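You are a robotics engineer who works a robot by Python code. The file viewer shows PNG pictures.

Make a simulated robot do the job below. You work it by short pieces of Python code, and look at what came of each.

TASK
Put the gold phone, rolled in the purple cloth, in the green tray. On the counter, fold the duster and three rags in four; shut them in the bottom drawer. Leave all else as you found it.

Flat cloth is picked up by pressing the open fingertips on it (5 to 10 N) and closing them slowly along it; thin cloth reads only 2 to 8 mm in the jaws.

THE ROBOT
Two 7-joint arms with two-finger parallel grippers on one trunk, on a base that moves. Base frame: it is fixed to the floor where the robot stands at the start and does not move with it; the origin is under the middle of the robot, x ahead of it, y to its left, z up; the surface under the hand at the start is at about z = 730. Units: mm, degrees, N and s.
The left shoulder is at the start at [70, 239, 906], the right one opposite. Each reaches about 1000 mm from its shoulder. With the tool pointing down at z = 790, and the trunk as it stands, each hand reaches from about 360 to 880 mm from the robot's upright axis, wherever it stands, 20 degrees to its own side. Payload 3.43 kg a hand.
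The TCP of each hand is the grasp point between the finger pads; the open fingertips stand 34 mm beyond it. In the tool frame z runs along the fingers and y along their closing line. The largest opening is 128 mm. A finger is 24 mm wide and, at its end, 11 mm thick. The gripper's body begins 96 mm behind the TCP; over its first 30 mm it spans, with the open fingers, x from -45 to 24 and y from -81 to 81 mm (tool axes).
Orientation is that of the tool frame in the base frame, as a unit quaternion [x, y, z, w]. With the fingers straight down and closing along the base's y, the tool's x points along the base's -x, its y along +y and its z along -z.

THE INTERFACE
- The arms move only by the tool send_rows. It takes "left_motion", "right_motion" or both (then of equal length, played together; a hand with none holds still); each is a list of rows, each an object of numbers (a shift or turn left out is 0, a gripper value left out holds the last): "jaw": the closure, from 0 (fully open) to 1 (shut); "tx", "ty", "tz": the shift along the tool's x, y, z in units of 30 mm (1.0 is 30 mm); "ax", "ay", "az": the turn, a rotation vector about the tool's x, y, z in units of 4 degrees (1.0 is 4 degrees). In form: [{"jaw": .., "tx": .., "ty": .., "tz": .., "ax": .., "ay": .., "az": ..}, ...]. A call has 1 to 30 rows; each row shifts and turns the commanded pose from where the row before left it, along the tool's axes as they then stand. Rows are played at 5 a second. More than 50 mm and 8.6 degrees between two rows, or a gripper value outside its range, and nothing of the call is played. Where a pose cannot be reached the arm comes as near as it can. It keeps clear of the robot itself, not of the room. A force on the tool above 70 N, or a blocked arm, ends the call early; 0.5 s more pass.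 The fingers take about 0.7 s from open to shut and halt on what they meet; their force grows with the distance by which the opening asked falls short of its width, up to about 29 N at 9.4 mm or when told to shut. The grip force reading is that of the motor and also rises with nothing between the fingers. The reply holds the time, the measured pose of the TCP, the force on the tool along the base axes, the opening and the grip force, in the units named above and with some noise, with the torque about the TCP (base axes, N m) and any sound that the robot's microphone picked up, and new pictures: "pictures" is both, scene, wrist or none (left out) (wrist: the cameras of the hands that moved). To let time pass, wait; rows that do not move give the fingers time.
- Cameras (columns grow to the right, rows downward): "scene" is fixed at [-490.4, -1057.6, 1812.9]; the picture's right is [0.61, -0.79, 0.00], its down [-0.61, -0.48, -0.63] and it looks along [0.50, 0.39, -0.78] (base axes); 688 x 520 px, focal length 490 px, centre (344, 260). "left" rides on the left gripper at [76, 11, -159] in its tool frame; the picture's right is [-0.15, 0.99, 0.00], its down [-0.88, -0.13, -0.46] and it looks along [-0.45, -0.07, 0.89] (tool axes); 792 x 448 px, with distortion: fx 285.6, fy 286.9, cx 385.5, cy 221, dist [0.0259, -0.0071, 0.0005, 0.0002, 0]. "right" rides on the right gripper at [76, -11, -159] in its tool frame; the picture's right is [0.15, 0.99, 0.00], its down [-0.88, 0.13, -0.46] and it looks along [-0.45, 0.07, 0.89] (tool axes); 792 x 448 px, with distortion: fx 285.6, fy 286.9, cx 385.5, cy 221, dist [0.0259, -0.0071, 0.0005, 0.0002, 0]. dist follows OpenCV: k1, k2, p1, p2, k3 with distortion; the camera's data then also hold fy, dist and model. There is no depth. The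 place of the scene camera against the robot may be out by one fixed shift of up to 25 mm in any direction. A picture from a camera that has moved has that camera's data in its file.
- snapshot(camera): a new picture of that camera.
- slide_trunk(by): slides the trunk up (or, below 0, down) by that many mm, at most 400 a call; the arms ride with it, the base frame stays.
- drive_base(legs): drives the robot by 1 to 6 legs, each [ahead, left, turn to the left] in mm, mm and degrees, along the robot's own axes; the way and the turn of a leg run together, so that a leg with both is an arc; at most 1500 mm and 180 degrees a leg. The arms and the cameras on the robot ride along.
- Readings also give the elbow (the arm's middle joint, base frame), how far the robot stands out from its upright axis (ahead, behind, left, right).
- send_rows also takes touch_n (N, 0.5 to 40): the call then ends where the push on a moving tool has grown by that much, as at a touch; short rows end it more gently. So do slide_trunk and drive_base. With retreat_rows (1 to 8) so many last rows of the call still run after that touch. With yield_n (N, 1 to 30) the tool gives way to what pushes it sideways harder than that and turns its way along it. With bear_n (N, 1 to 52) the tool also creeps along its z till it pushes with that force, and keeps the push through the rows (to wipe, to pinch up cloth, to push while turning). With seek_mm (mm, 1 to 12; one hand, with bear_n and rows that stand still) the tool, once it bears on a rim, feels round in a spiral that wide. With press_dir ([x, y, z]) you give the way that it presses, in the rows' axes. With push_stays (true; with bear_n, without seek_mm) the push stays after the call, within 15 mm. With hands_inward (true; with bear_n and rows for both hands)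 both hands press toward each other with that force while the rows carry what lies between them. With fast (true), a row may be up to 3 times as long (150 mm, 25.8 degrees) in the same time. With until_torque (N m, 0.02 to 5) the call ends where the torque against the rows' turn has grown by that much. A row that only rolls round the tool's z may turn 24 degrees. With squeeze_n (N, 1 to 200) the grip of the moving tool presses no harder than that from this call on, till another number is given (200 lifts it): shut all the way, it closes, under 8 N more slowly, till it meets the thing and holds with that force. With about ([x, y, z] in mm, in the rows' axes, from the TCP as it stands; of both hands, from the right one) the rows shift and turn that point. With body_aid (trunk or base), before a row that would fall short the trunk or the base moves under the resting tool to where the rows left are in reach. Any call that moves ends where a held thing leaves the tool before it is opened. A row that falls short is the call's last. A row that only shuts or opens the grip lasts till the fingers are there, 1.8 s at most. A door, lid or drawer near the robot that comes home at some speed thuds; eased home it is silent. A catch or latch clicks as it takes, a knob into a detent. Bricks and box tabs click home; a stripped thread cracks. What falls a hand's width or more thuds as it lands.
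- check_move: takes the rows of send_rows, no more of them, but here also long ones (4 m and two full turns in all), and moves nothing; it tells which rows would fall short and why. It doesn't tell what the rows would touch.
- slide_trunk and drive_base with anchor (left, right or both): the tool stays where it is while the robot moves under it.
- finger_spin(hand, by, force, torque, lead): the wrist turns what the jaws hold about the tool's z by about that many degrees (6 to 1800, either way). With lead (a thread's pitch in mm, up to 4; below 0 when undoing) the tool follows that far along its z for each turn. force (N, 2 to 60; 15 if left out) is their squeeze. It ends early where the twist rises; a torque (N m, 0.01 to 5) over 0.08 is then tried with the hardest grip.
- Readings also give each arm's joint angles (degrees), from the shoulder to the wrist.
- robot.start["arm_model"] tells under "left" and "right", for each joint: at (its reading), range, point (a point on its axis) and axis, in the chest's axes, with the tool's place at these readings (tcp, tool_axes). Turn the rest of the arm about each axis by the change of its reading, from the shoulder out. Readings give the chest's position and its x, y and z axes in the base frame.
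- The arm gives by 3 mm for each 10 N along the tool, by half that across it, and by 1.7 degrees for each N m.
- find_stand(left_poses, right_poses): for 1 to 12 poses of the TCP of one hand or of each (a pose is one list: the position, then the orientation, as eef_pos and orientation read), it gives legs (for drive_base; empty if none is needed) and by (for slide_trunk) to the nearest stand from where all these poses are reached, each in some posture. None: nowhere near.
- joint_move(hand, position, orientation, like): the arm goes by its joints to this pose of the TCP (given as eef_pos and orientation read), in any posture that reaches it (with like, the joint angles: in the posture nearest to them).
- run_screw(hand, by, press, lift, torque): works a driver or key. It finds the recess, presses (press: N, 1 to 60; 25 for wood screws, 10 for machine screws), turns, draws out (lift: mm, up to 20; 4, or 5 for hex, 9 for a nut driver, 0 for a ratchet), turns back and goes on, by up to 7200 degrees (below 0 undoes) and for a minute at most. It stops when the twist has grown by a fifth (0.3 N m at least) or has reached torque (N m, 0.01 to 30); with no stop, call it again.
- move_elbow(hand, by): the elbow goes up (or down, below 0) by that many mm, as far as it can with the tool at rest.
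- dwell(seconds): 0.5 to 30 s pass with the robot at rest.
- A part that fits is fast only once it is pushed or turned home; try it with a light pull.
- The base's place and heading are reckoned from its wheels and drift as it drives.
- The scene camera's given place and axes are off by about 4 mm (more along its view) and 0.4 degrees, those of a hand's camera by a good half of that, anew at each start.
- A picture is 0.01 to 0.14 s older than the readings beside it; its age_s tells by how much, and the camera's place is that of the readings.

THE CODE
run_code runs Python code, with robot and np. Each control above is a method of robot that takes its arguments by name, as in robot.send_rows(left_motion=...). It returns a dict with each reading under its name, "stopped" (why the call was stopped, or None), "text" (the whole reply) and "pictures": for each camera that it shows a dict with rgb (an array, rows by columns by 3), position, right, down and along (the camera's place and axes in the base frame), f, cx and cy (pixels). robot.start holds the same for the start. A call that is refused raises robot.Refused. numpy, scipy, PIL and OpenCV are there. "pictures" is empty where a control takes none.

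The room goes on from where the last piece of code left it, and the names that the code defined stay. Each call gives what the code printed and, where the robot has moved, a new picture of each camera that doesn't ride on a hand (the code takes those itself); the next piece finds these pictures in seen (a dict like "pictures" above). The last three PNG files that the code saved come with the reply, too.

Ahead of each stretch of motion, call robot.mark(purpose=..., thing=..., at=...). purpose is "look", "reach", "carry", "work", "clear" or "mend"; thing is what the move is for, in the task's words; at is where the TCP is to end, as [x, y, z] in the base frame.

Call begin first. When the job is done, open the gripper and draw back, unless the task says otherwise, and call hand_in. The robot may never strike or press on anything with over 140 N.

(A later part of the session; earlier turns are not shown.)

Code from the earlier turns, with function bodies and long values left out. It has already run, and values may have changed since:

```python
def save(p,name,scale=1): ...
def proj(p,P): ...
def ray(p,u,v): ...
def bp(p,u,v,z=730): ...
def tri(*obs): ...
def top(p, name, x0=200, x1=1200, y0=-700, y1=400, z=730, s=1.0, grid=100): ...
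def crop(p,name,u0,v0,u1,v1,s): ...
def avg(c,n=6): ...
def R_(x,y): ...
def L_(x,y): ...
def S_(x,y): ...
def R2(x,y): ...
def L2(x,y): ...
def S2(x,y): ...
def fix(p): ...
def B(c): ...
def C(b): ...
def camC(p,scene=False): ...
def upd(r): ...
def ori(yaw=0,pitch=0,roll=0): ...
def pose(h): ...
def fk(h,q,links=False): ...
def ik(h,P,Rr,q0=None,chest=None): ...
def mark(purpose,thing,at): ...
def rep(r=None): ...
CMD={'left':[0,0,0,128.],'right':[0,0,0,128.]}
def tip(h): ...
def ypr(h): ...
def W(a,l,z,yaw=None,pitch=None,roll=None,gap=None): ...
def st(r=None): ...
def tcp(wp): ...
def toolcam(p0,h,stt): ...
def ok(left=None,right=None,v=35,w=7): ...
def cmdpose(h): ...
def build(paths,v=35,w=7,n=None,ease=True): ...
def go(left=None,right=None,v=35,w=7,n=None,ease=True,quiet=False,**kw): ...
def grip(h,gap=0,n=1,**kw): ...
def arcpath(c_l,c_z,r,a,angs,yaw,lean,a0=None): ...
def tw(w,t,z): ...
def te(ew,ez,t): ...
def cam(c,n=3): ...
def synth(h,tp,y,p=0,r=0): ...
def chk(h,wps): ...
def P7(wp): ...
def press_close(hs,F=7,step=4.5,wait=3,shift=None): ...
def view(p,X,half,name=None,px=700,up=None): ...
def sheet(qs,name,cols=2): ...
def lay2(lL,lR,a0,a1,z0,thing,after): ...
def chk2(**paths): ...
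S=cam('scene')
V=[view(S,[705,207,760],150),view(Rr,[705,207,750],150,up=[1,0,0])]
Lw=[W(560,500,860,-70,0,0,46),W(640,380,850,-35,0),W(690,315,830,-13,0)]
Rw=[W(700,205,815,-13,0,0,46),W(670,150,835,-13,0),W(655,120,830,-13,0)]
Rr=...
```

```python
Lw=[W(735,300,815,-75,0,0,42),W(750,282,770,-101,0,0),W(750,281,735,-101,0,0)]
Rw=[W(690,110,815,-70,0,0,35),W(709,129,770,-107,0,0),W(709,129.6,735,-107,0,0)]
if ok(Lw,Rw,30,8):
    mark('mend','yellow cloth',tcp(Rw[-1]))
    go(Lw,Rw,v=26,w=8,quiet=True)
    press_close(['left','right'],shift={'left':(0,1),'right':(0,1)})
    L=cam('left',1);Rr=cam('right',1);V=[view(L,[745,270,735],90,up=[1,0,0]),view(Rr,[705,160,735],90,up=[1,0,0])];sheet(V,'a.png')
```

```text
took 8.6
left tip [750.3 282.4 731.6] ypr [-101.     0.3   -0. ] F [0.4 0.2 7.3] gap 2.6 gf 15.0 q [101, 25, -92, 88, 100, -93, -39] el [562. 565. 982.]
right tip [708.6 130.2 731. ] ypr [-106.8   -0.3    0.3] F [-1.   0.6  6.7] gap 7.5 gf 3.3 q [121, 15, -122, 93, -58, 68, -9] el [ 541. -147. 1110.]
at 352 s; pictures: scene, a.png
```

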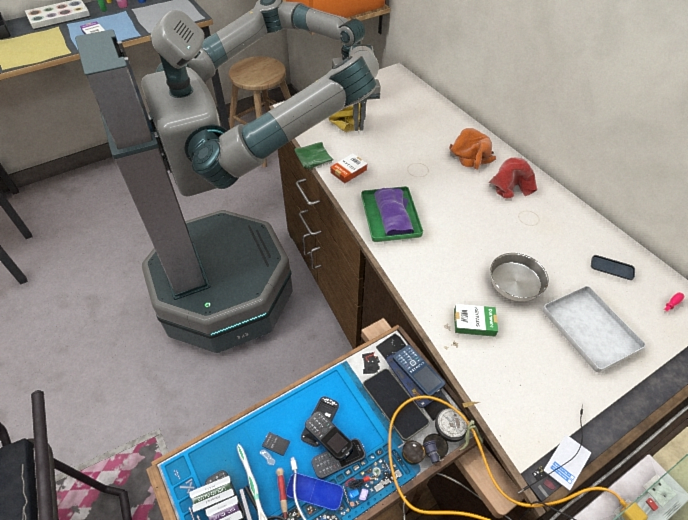

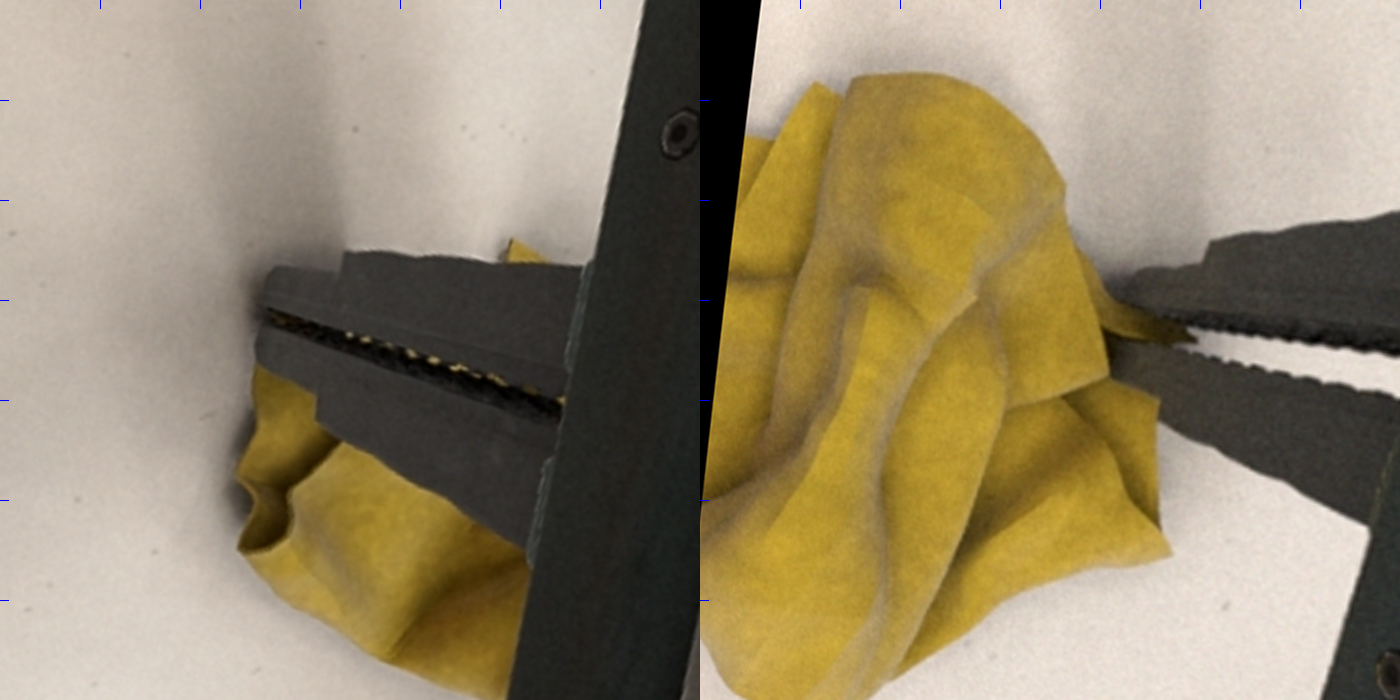

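```python
Lw=[W(752,286,780,-99,0),W(765,290,880,-94,5),W(795,288,962,-90,10)]
Rw=[W(712,120,780,-104,0),W(745,88,880,-95,5),W(795,74,962,-90,10)]
if ok(Lw,Rw,26):
    mark('mend','yellow cloth',tcp(Rw[-1]))
    go(Lw,Rw,v=26)
    S=cam('scene',2);S=cam('scene',5);L=cam('left',1);Rr=cam('right',1)
    V=[view(S,[795,180,850],190),view(L,[795,260,850],160,up=[1,0,0]),view(Rr,[795,130,850],160,up=[1,0,0])];sheet(V,'a.png')
```

```text
left tip [795.7 288.3 961.4] ypr [-90.3  10.1   0.1] F [-0.3 -0.5 -1. ] gap 2.6 gf 14.5 q [118, 19, -87, 68, 103, -104, -39] el [ 533.  520. 1103.]
right tip [794.3  75.2 961.6] ypr [-90.1   9.9  -0.1] F [-0.6 -0.1  0.7] gap 2.5 gf 26.0 q [131, 16, -113, 68, -58, 90, -43] el [ 498. -151. 1172.]
at 356 s; pictures: scene, a.png
```

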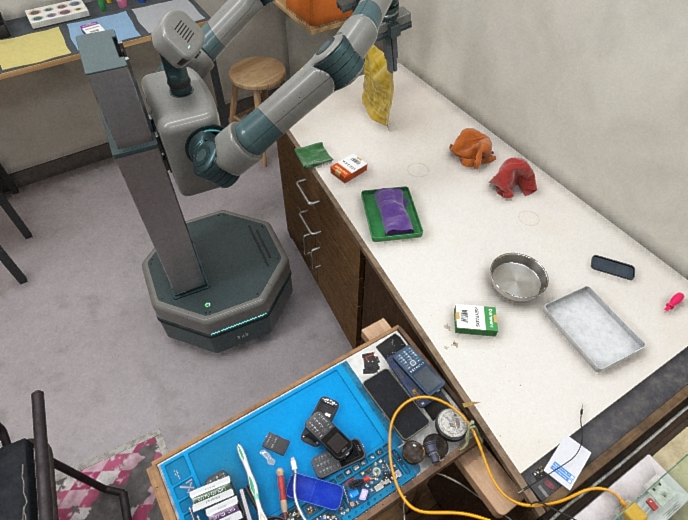

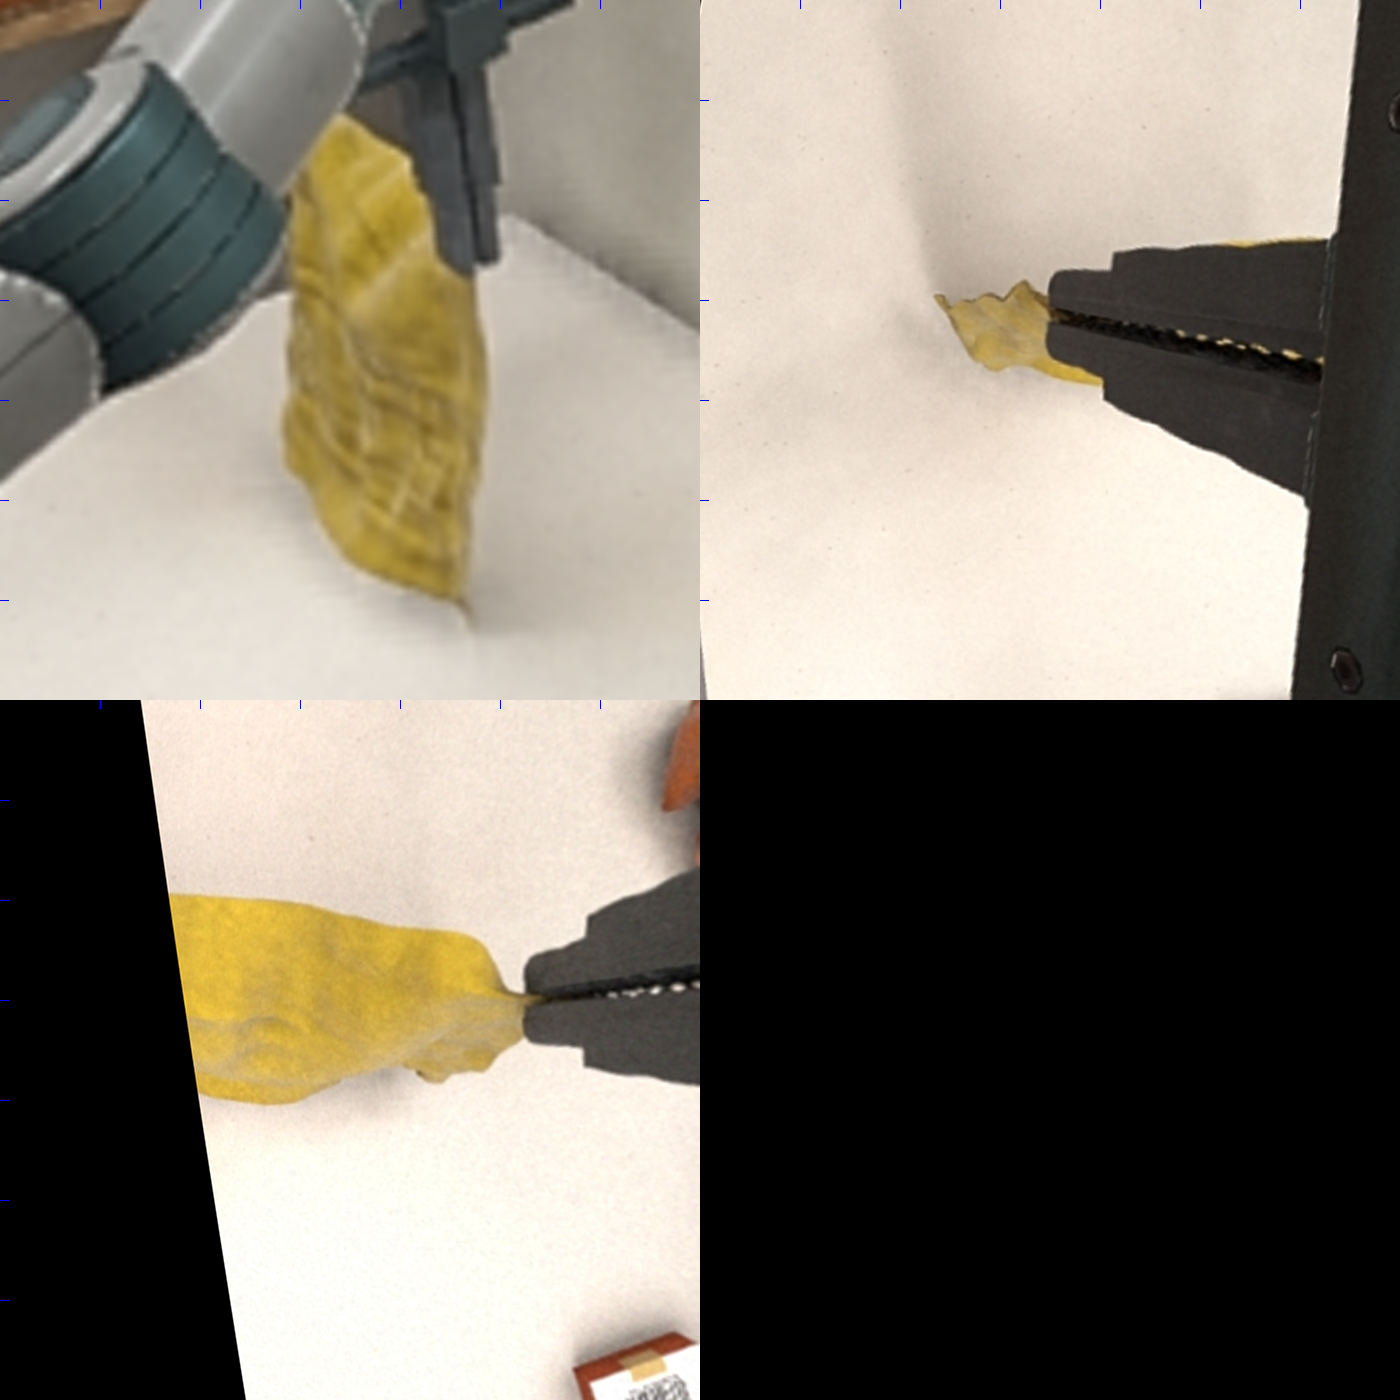

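```python
def both(pts,lL,lR,yaw=-90): return [W(a,lL,z,yaw,p,0) for a,z,p in pts],[W(a,lR,z,yaw,p,0) for a,z,p in pts]
Lw,Rw=both([(785,938,10),(735,885,10),(680,832,8),(660,812,5)],289,73)
if ok(Lw,Rw,22):
    mark('work','yellow cloth',tcp(Rw[-1]))
    go(Lw,Rw,v=22)
    S=cam('scene',4);L=cam('left',2);Rr=cam('right',2)
    top(L,'a.png',600,860,20,340,z=733,s=3,grid=50);top(Rr,'b.png',600,860,20,340,z=733,s=3,grid=50);view(S,[730,170,760],170,'c.png')
```

```text
left tip [659.1 288.1 812.3] ypr [-89.7   5.   -0.1] F [ 0.1 -0.3 -0.4] gap 2.6 gf 14.5 q [110, 31, -89, 107, 105, -94, -13] el [ 526.  606. 1040.]
right tip [660.9  73.2 811.9] ypr [-90.1   5.2   0.1] F [0.  0.2 1. ] gap 2.5 gf 26.2 q [131, 26, -117, 107, -62, 72, -20] el [ 484. -224. 1155.]
at 359 s; pictures: scene, a.png, b.png, c.png
```

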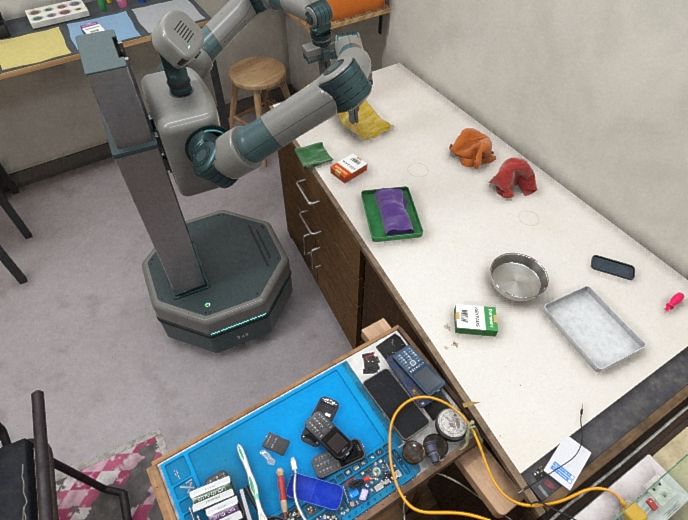

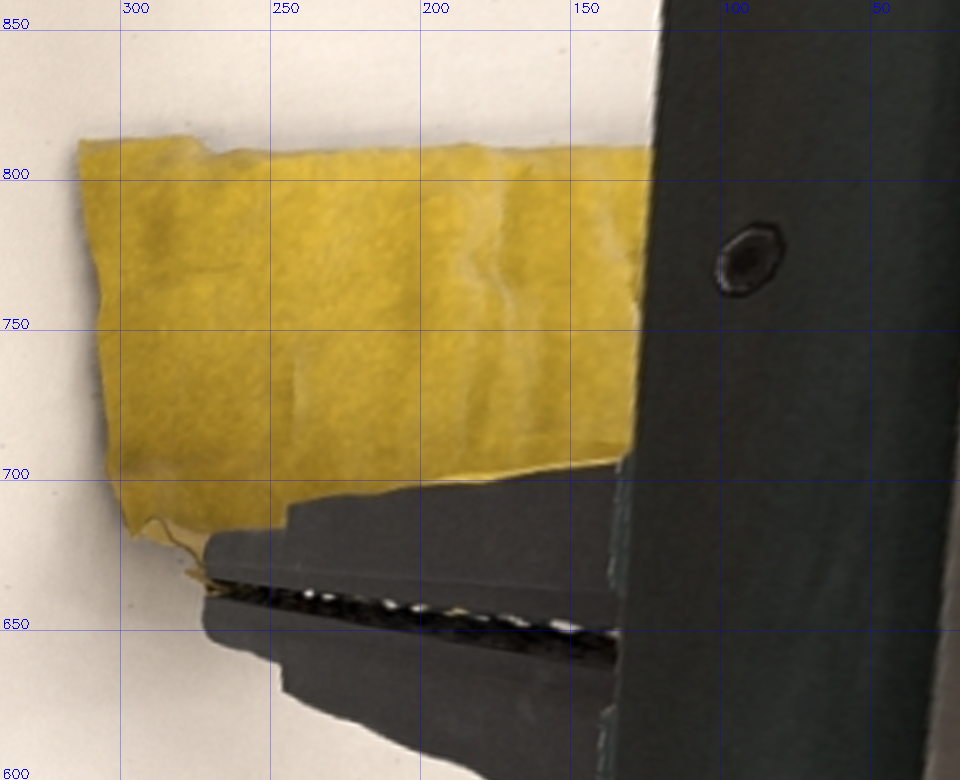

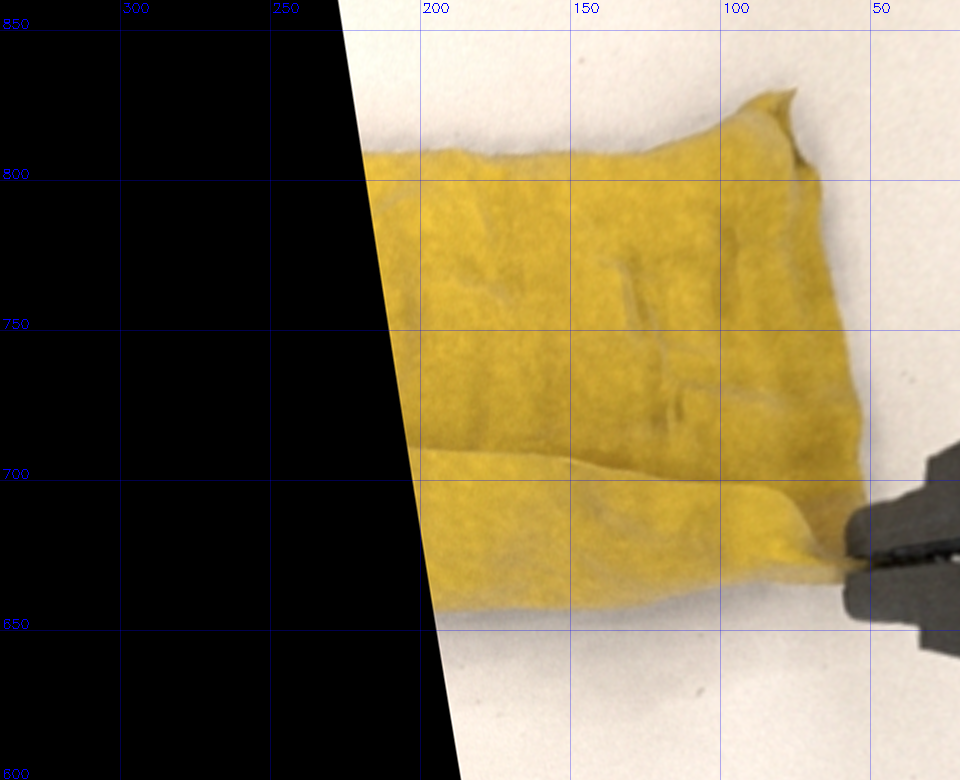

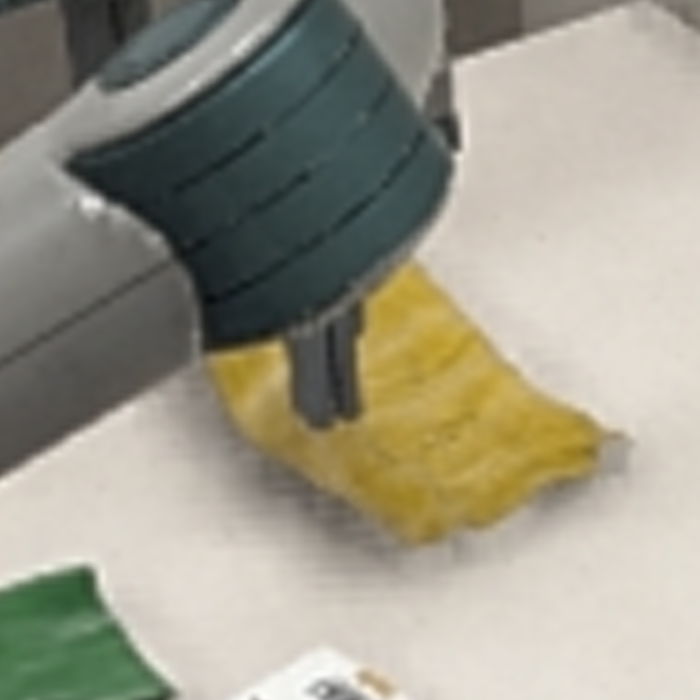

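```python
st()
ps=cam('scene',3); pl=cam('left',2); pr=cam('right',2)
top(ps,'t.png',430,1150,-500,450,730,1.2,50)
save(pl,'l.png'); save(pr,'r.png')
```

```text
left tip [659.1 288.1 812.3] ypr [-89.7   5.   -0.1] F [ 0.1 -0.3 -0.4] gap 2.6 gf 14.5 q [110, 31, -89, 107, 105, -94, -13] el [ 526.  606. 1040.]
right tip [660.9  73.2 811.9] ypr [-90.1   5.2   0.1] F [0.  0.2 1. ] gap 2.5 gf 26.2 q [131, 26, -117, 107, -62, 72, -20] el [ 484. -224. 1155.]
at 359 s; pictures: t.png, l.png, r.png
```

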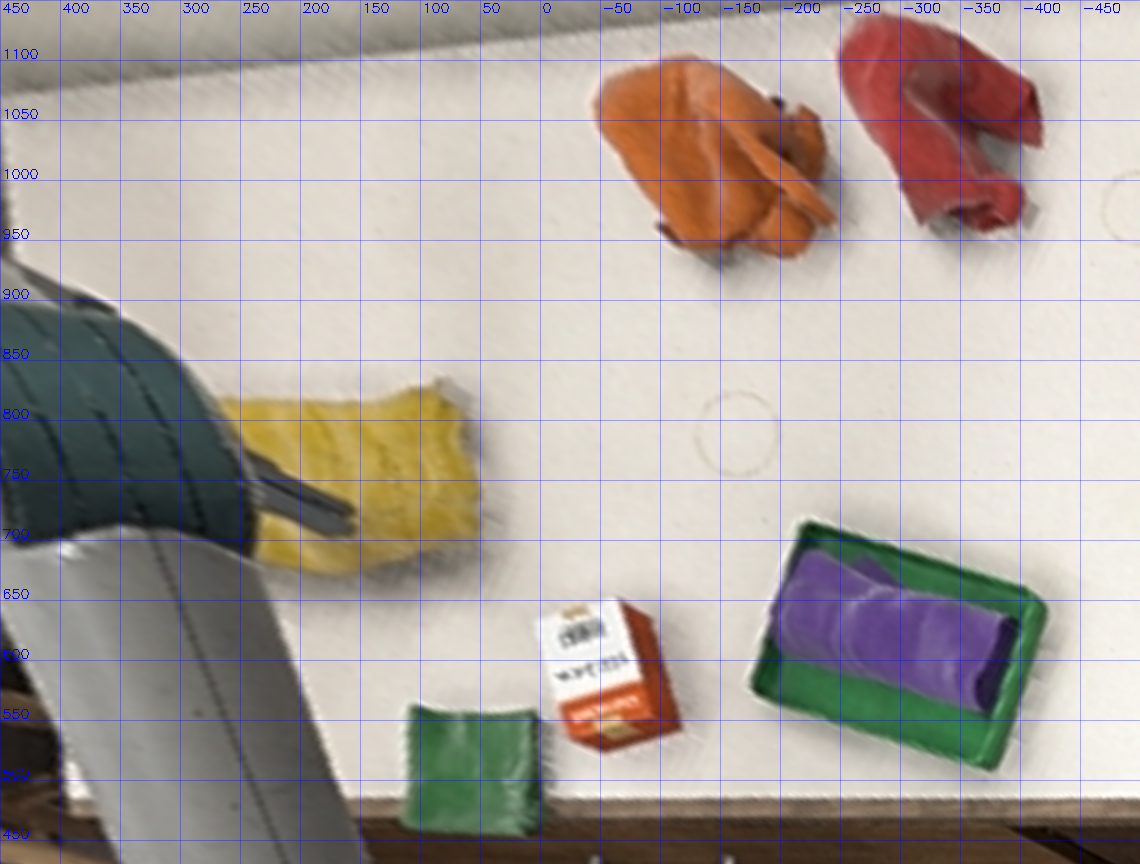

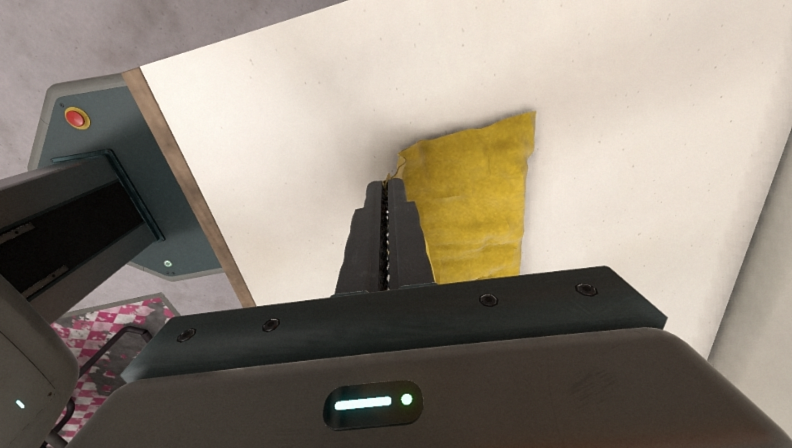

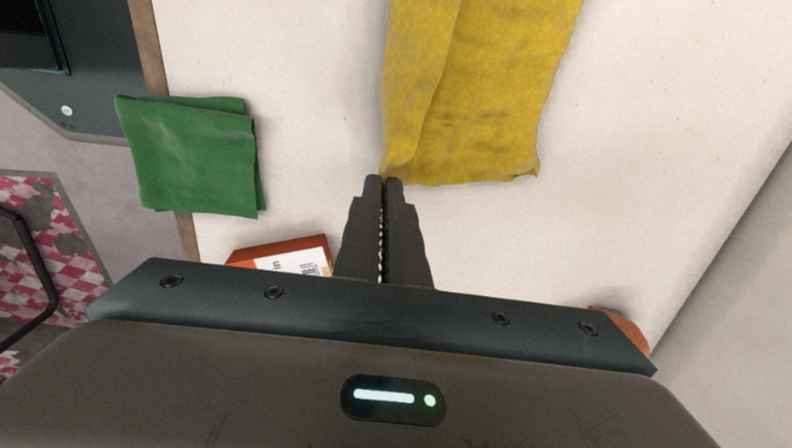

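```python
print(CMD)
mark('work','yellow cloth (first fold)',(748,180,745))
L=[W(682,290,795,-90,10,0),W(712,291,780,-90,18,0),W(736,292,764,-90,22,0),W(744,292,748,-90,15,0)]
R=[W(685,73,797,-90,10,0),W(718,73,783,-90,18,0),W(744,73,765,-90,22,0),W(752,73,748,-90,15,0)]
print(ok(left=L,right=R,v=18))
r=go(left=L,right=R,v=18)
ps=cam('scene',3); pl=cam('left',2); pr=cam('right',2)
top(ps,'t.png',600,900,0,400,730,2.5,50)
crop(pl,'l.png',280,60,600,300,3); crop(pr,'r.png',250,0,570,240,3)
```

```text
{'left': [np.float64(-90.0), np.float64(5.0), np.float64(0.0), np.float64(0.0)], 'right': [np.float64(-90.0), np.float64(5.0), np.float64(0.0), np.float64(0.0)]}
True
left tip [744.5 292.7 747.7] ypr [-90.2  14.9  -0.1] F [ 0.3 -0.1 -0.1] gap 2.6 gf 14.7 q [105, 30, -94, 104, 89, -86, -17] el [ 540.  604. 1002.]
right tip [751.4  73.6 747.8] ypr [-89.9  15.    0.2] F [-0.8 -0.5  1.3] gap 2.3 gf 26.0 q [124, 23, -123, 102, -77, 63, -18] el [ 518. -205. 1120.]
at 362 s; pictures: scene, t.png, l.png, r.png
```

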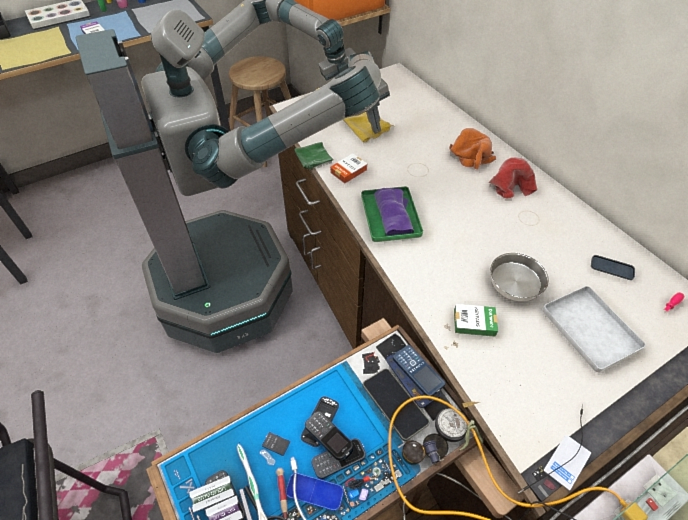

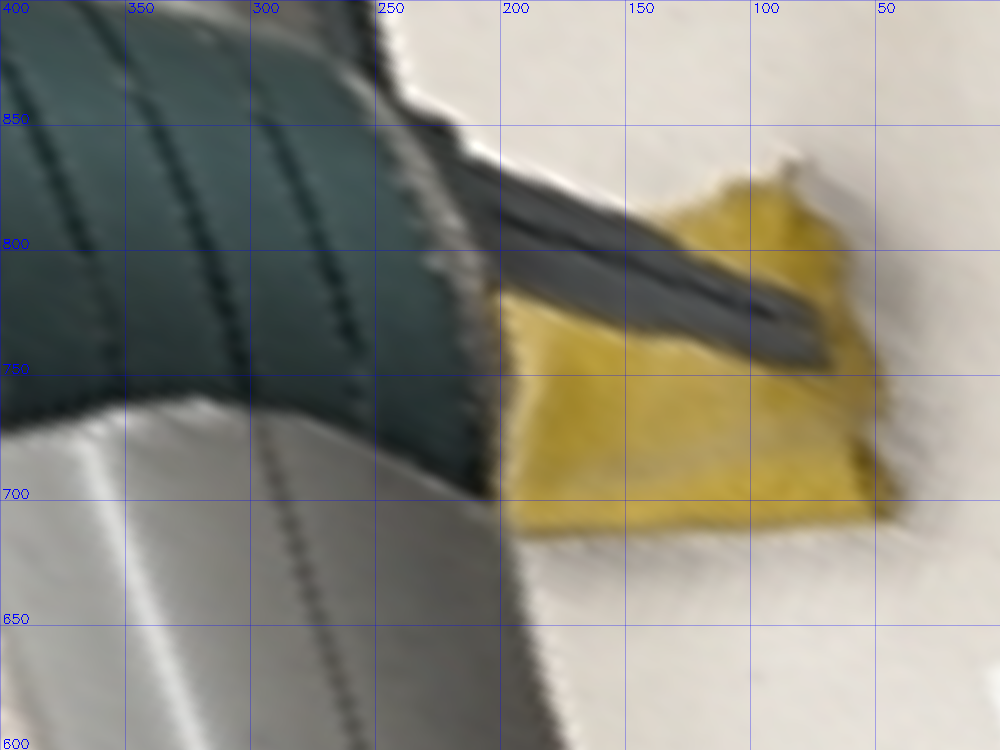

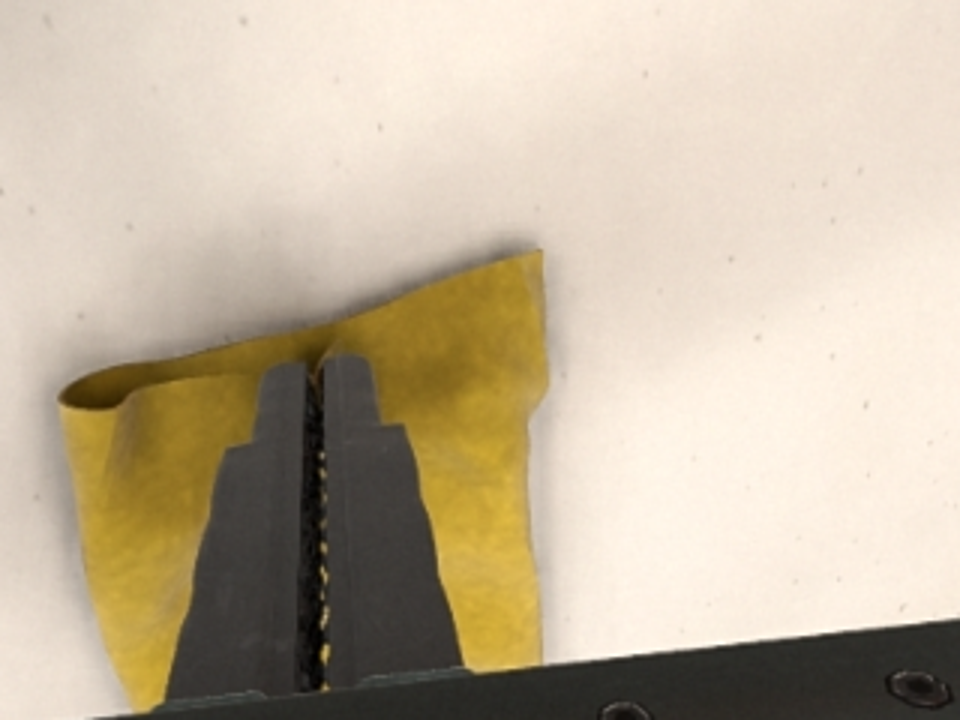

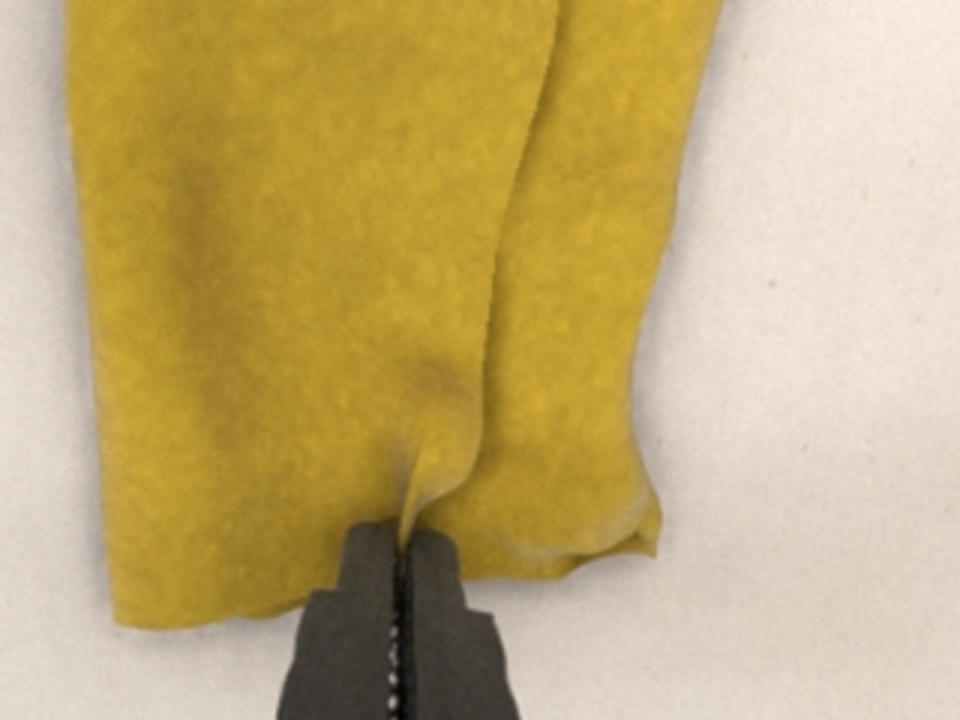

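```python
top(pr,'t.png',660,860,20,340,734,3,20)
top(pl,'t2.png',660,860,100,360,734,3,20)
save(pr,'r.png',1.5)
```

```text
at 362 s; pictures: t.png, t2.png, r.png
```

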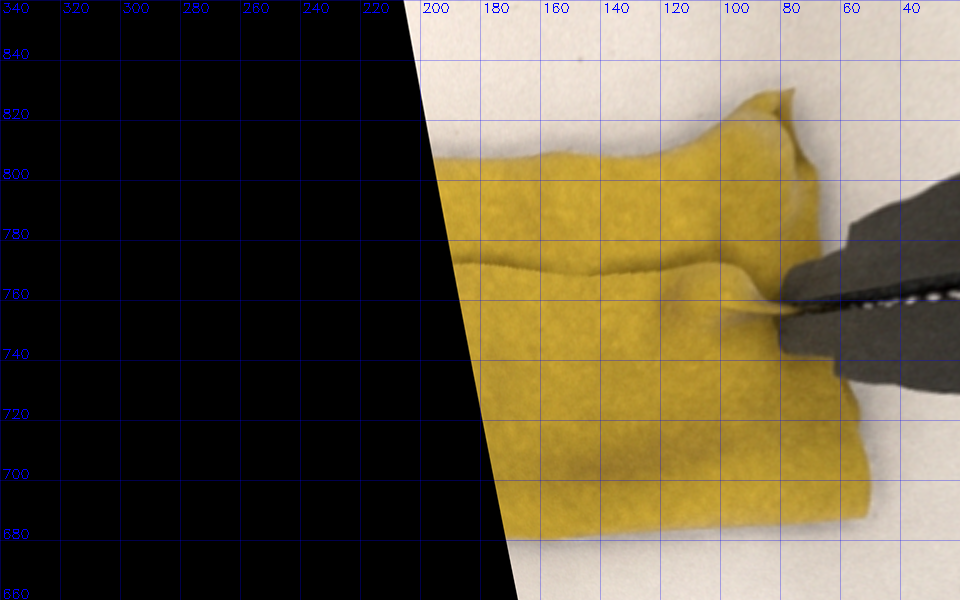

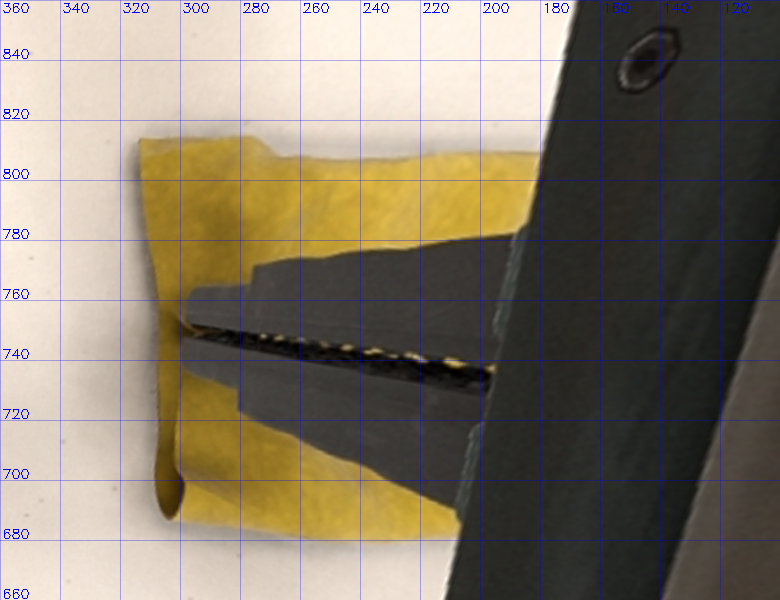

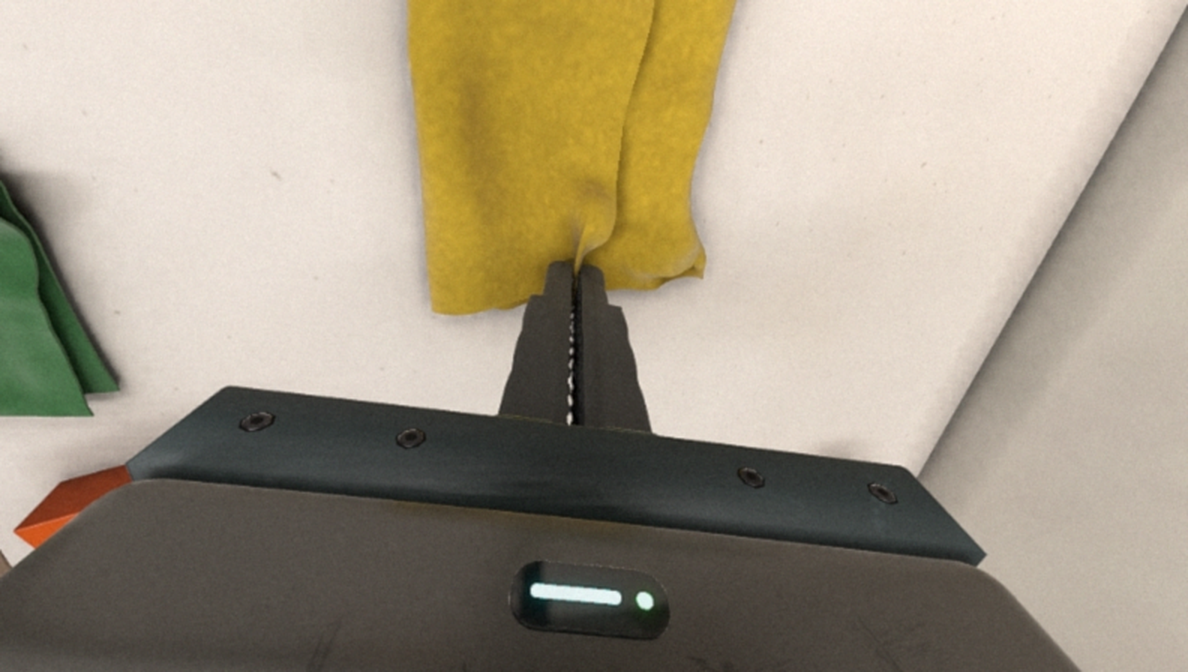

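```python
mark('work','yellow cloth (first fold)',(782,185,750))
L=[W(760,296,764,-90,26,0),W(778,299,752,-90,28,0)]
R=[W(767,74,764,-90,26,0),W(784,75,752,-90,28,0)]
print(ok(left=L,right=R,v=14))
r=go(left=L,right=R,v=14)
ps=cam('scene',3); pl=cam('left',2); pr=cam('right',2)
top(pr,'t.png',660,860,20,340,734,3,20)
top(pl,'t2.png',660,860,100,360,734,3,20)
crop(pl,'l.png',280,60,600,300,3)
```

```text
True
left tip [777.8 297.7 752.1] ypr [-90.1  28.   -0.3] F [ 0.8 -0.1  0.4] gap 2.6 gf 14.7 q [104, 32, -95, 110, 75, -82, -12] el [534. 617. 997.]
right tip [784.5  75.  752.3] ypr [-90.   28.3  -0.1] F [-1.8 -1.1  2. ] gap 2.3 gf 25.9 q [126, 22, -127, 108, -93, 56, -5] el [ 512. -199. 1133.]
at 367 s; pictures: scene, t.png, t2.png, l.png
```

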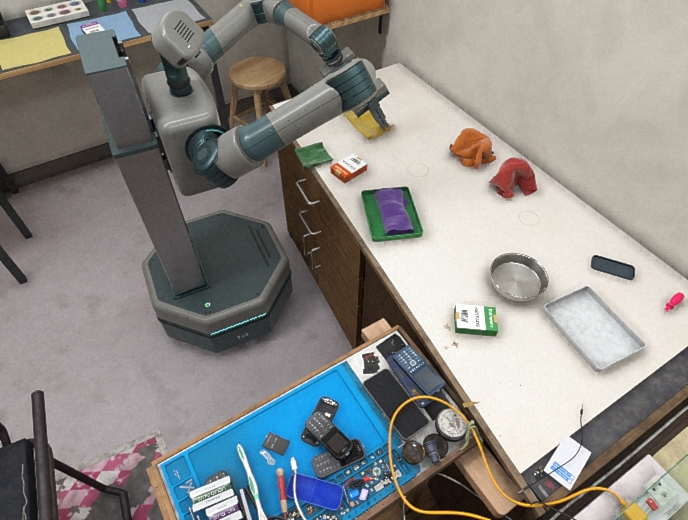

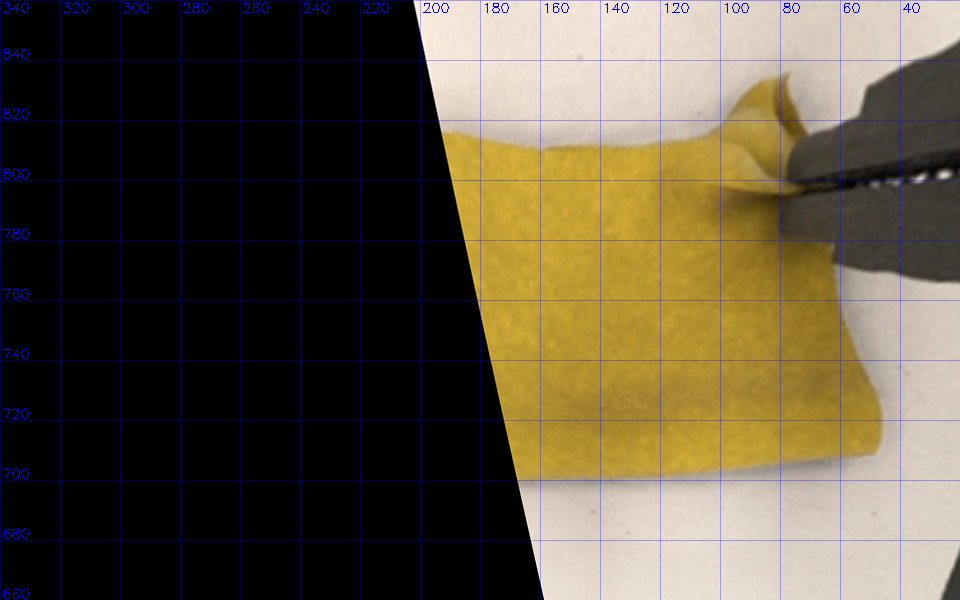

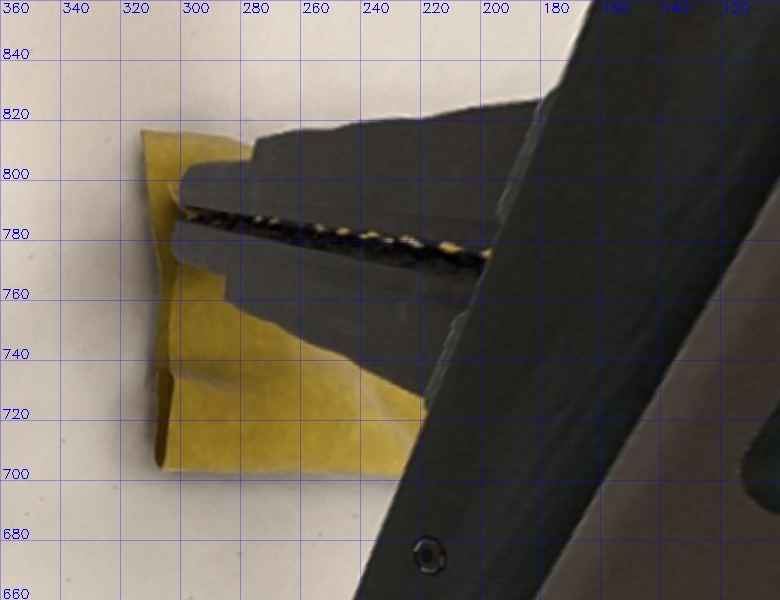

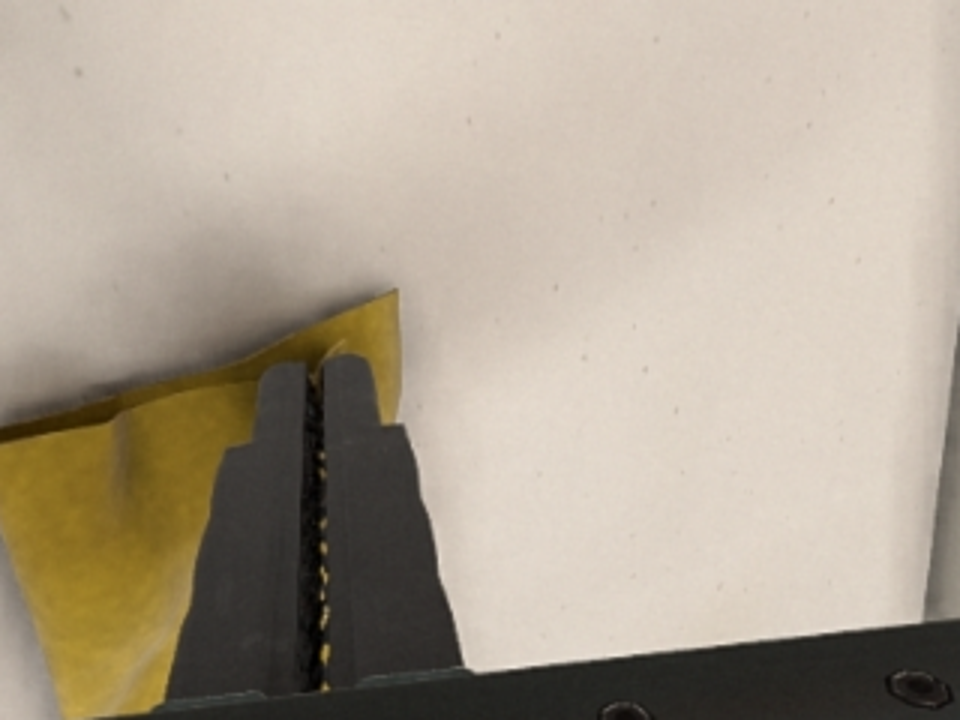

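```python
mark('clear','yellow cloth (first fold)',(790,185,770))
L=[W(779,298,739,-90,16,0)]
R=[W(784,75,739,-90,16,0)]
go(left=L,right=R,v=12)
CMD['left'][3]=2.6; CMD['right'][3]=2.4
L=[W(786,298,738,-90,10,0,24),W(790,298,745,-90,8,0,32),W(788,300,775,-90,5,0,34)]
R=[W(791,75,738,-90,10,0,24),W(795,75,745,-90,8,0,32),W(793,76,775,-90,5,0,34)]
go(left=L,right=R,v=10)
pl=cam('left',2); pr=cam('right',2)
top(pr,'t.png',660,860,20,340,734,3,20)
top(pl,'t2.png',660,860,100,360,734,3,20)
L=[W(720,350,830,-90,0,0,34),W(600,480,860,-90,0,0,34),W(530,560,860,-90,0,0,34)]
R=[W(775,95,810,-70,0,0,50),W(740,150,830,-30,0,0,80),W(720,180,815,0,0,0,96)]
print(ok(left=L,right=R))
```

```text
left tip [778.9 297.8 739.7] ypr [-89.9  16.2   0.1] F [-0.  -0.6  0.2] gap 2.6 gf 14.8 q [103, 30, -94, 99, 86, -85, -21] el [545. 598. 992.]
right tip [783.8  74.8 739.3] ypr [-90.1  15.7  -0. ] F [-0.7 -0.8  1.8] gap 2.3 gf 25.3 q [122, 21, -123, 97, -77, 62, -22] el [ 529. -194. 1108.]
left tip [788.8 300.8 774.1] ypr [-90.    5.1  -0.1] F [-0.4 -0.2 -0.3] gap 33.5 gf 0.1 q [105, 25, -92, 83, 98, -93, -32] el [ 555.  567. 1007.]
right tip [792.8  75.9 774.9] ypr [-89.8   5.    0. ] F [-0.2 -0.1  0.7] gap 33.4 gf 0.1 q [120, 18, -119, 81, -62, 75, -37] el [ 539. -171. 1101.]
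True
at 370 s; pictures: scene, t.png, t2.png
```

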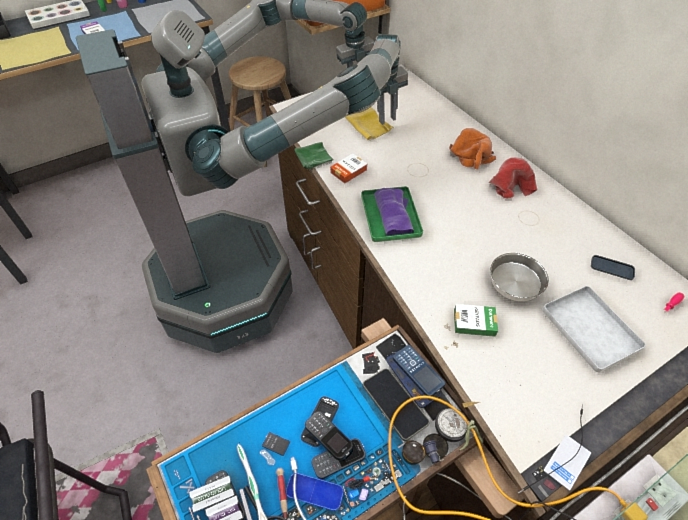

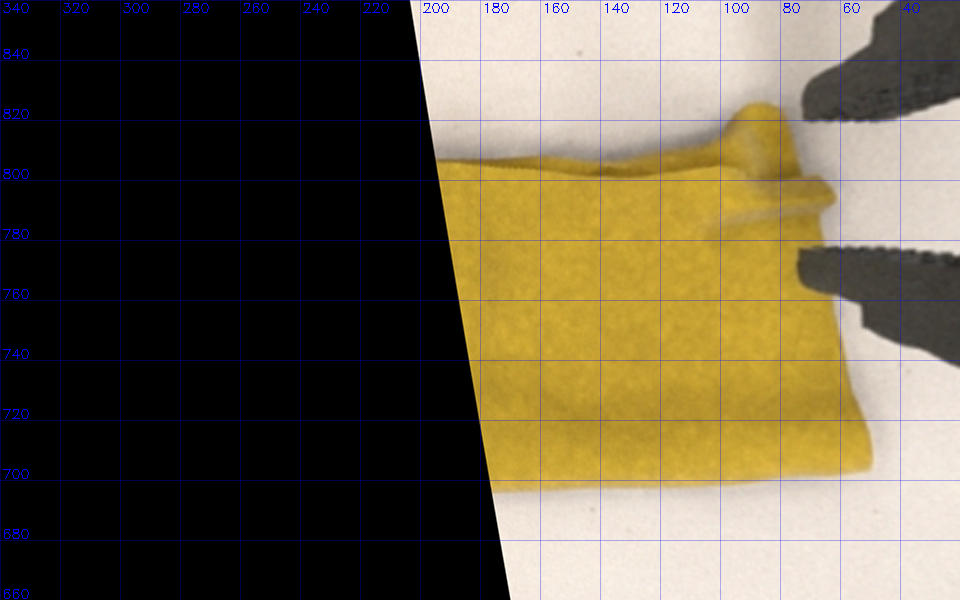

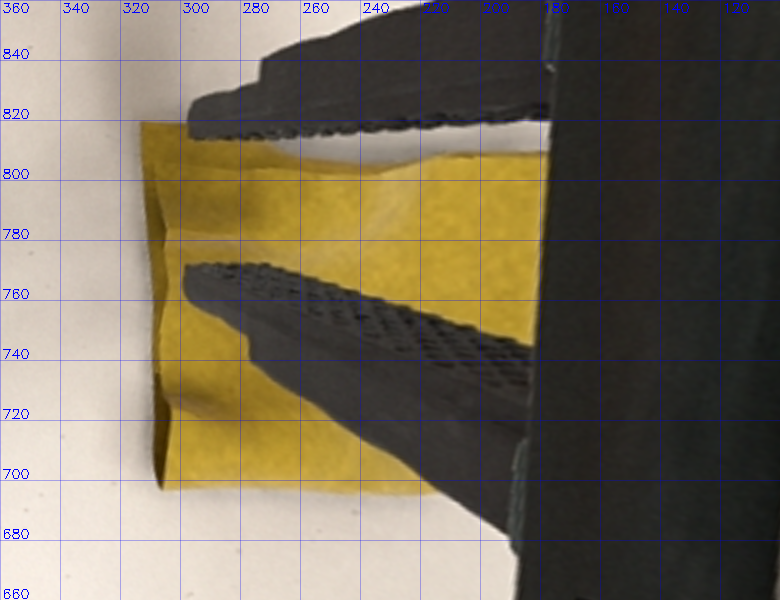

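```python
mark('reach','yellow cloth (second fold)',(713,184,770))
L=[W(690,335,820,-90,0,0,34),W(575,440,850,-90,0,0,34),W(530,540,860,-90,0,0,34)]
R=[W(772,100,800,-65,0,0,55),W(738,155,800,-25,0,0,85),W(714,184,775,0,0,0,96)]
print(ok(left=L,right=R))
go(left=L,right=R)
pr=cam('right',2); ps=cam('scene',3)
top(pr,'t.png',660,860,20,340,734,3,20)
save(pr,'r.png',1.5)
```

```text
True
left tip [529.5 539.3 861.1] ypr [-89.8  -0.1   0.1] F [ 0.5 -0.8 -0.7] gap 33.5 gf 0.1 q [118, 66, -84, 121, 117, -110, -30] el [ 344.  791. 1004.]
right tip [714.9 185.  774.5] ypr [-0.2  0.3 -0.3] F [-0.3  0.1  0.5] gap 94.5 gf 0.0 q [114, 12, -104, 85, -66, 84, -110] el [ 565. -120. 1071.]
at 374 s; pictures: scene, t.png, r.png
```

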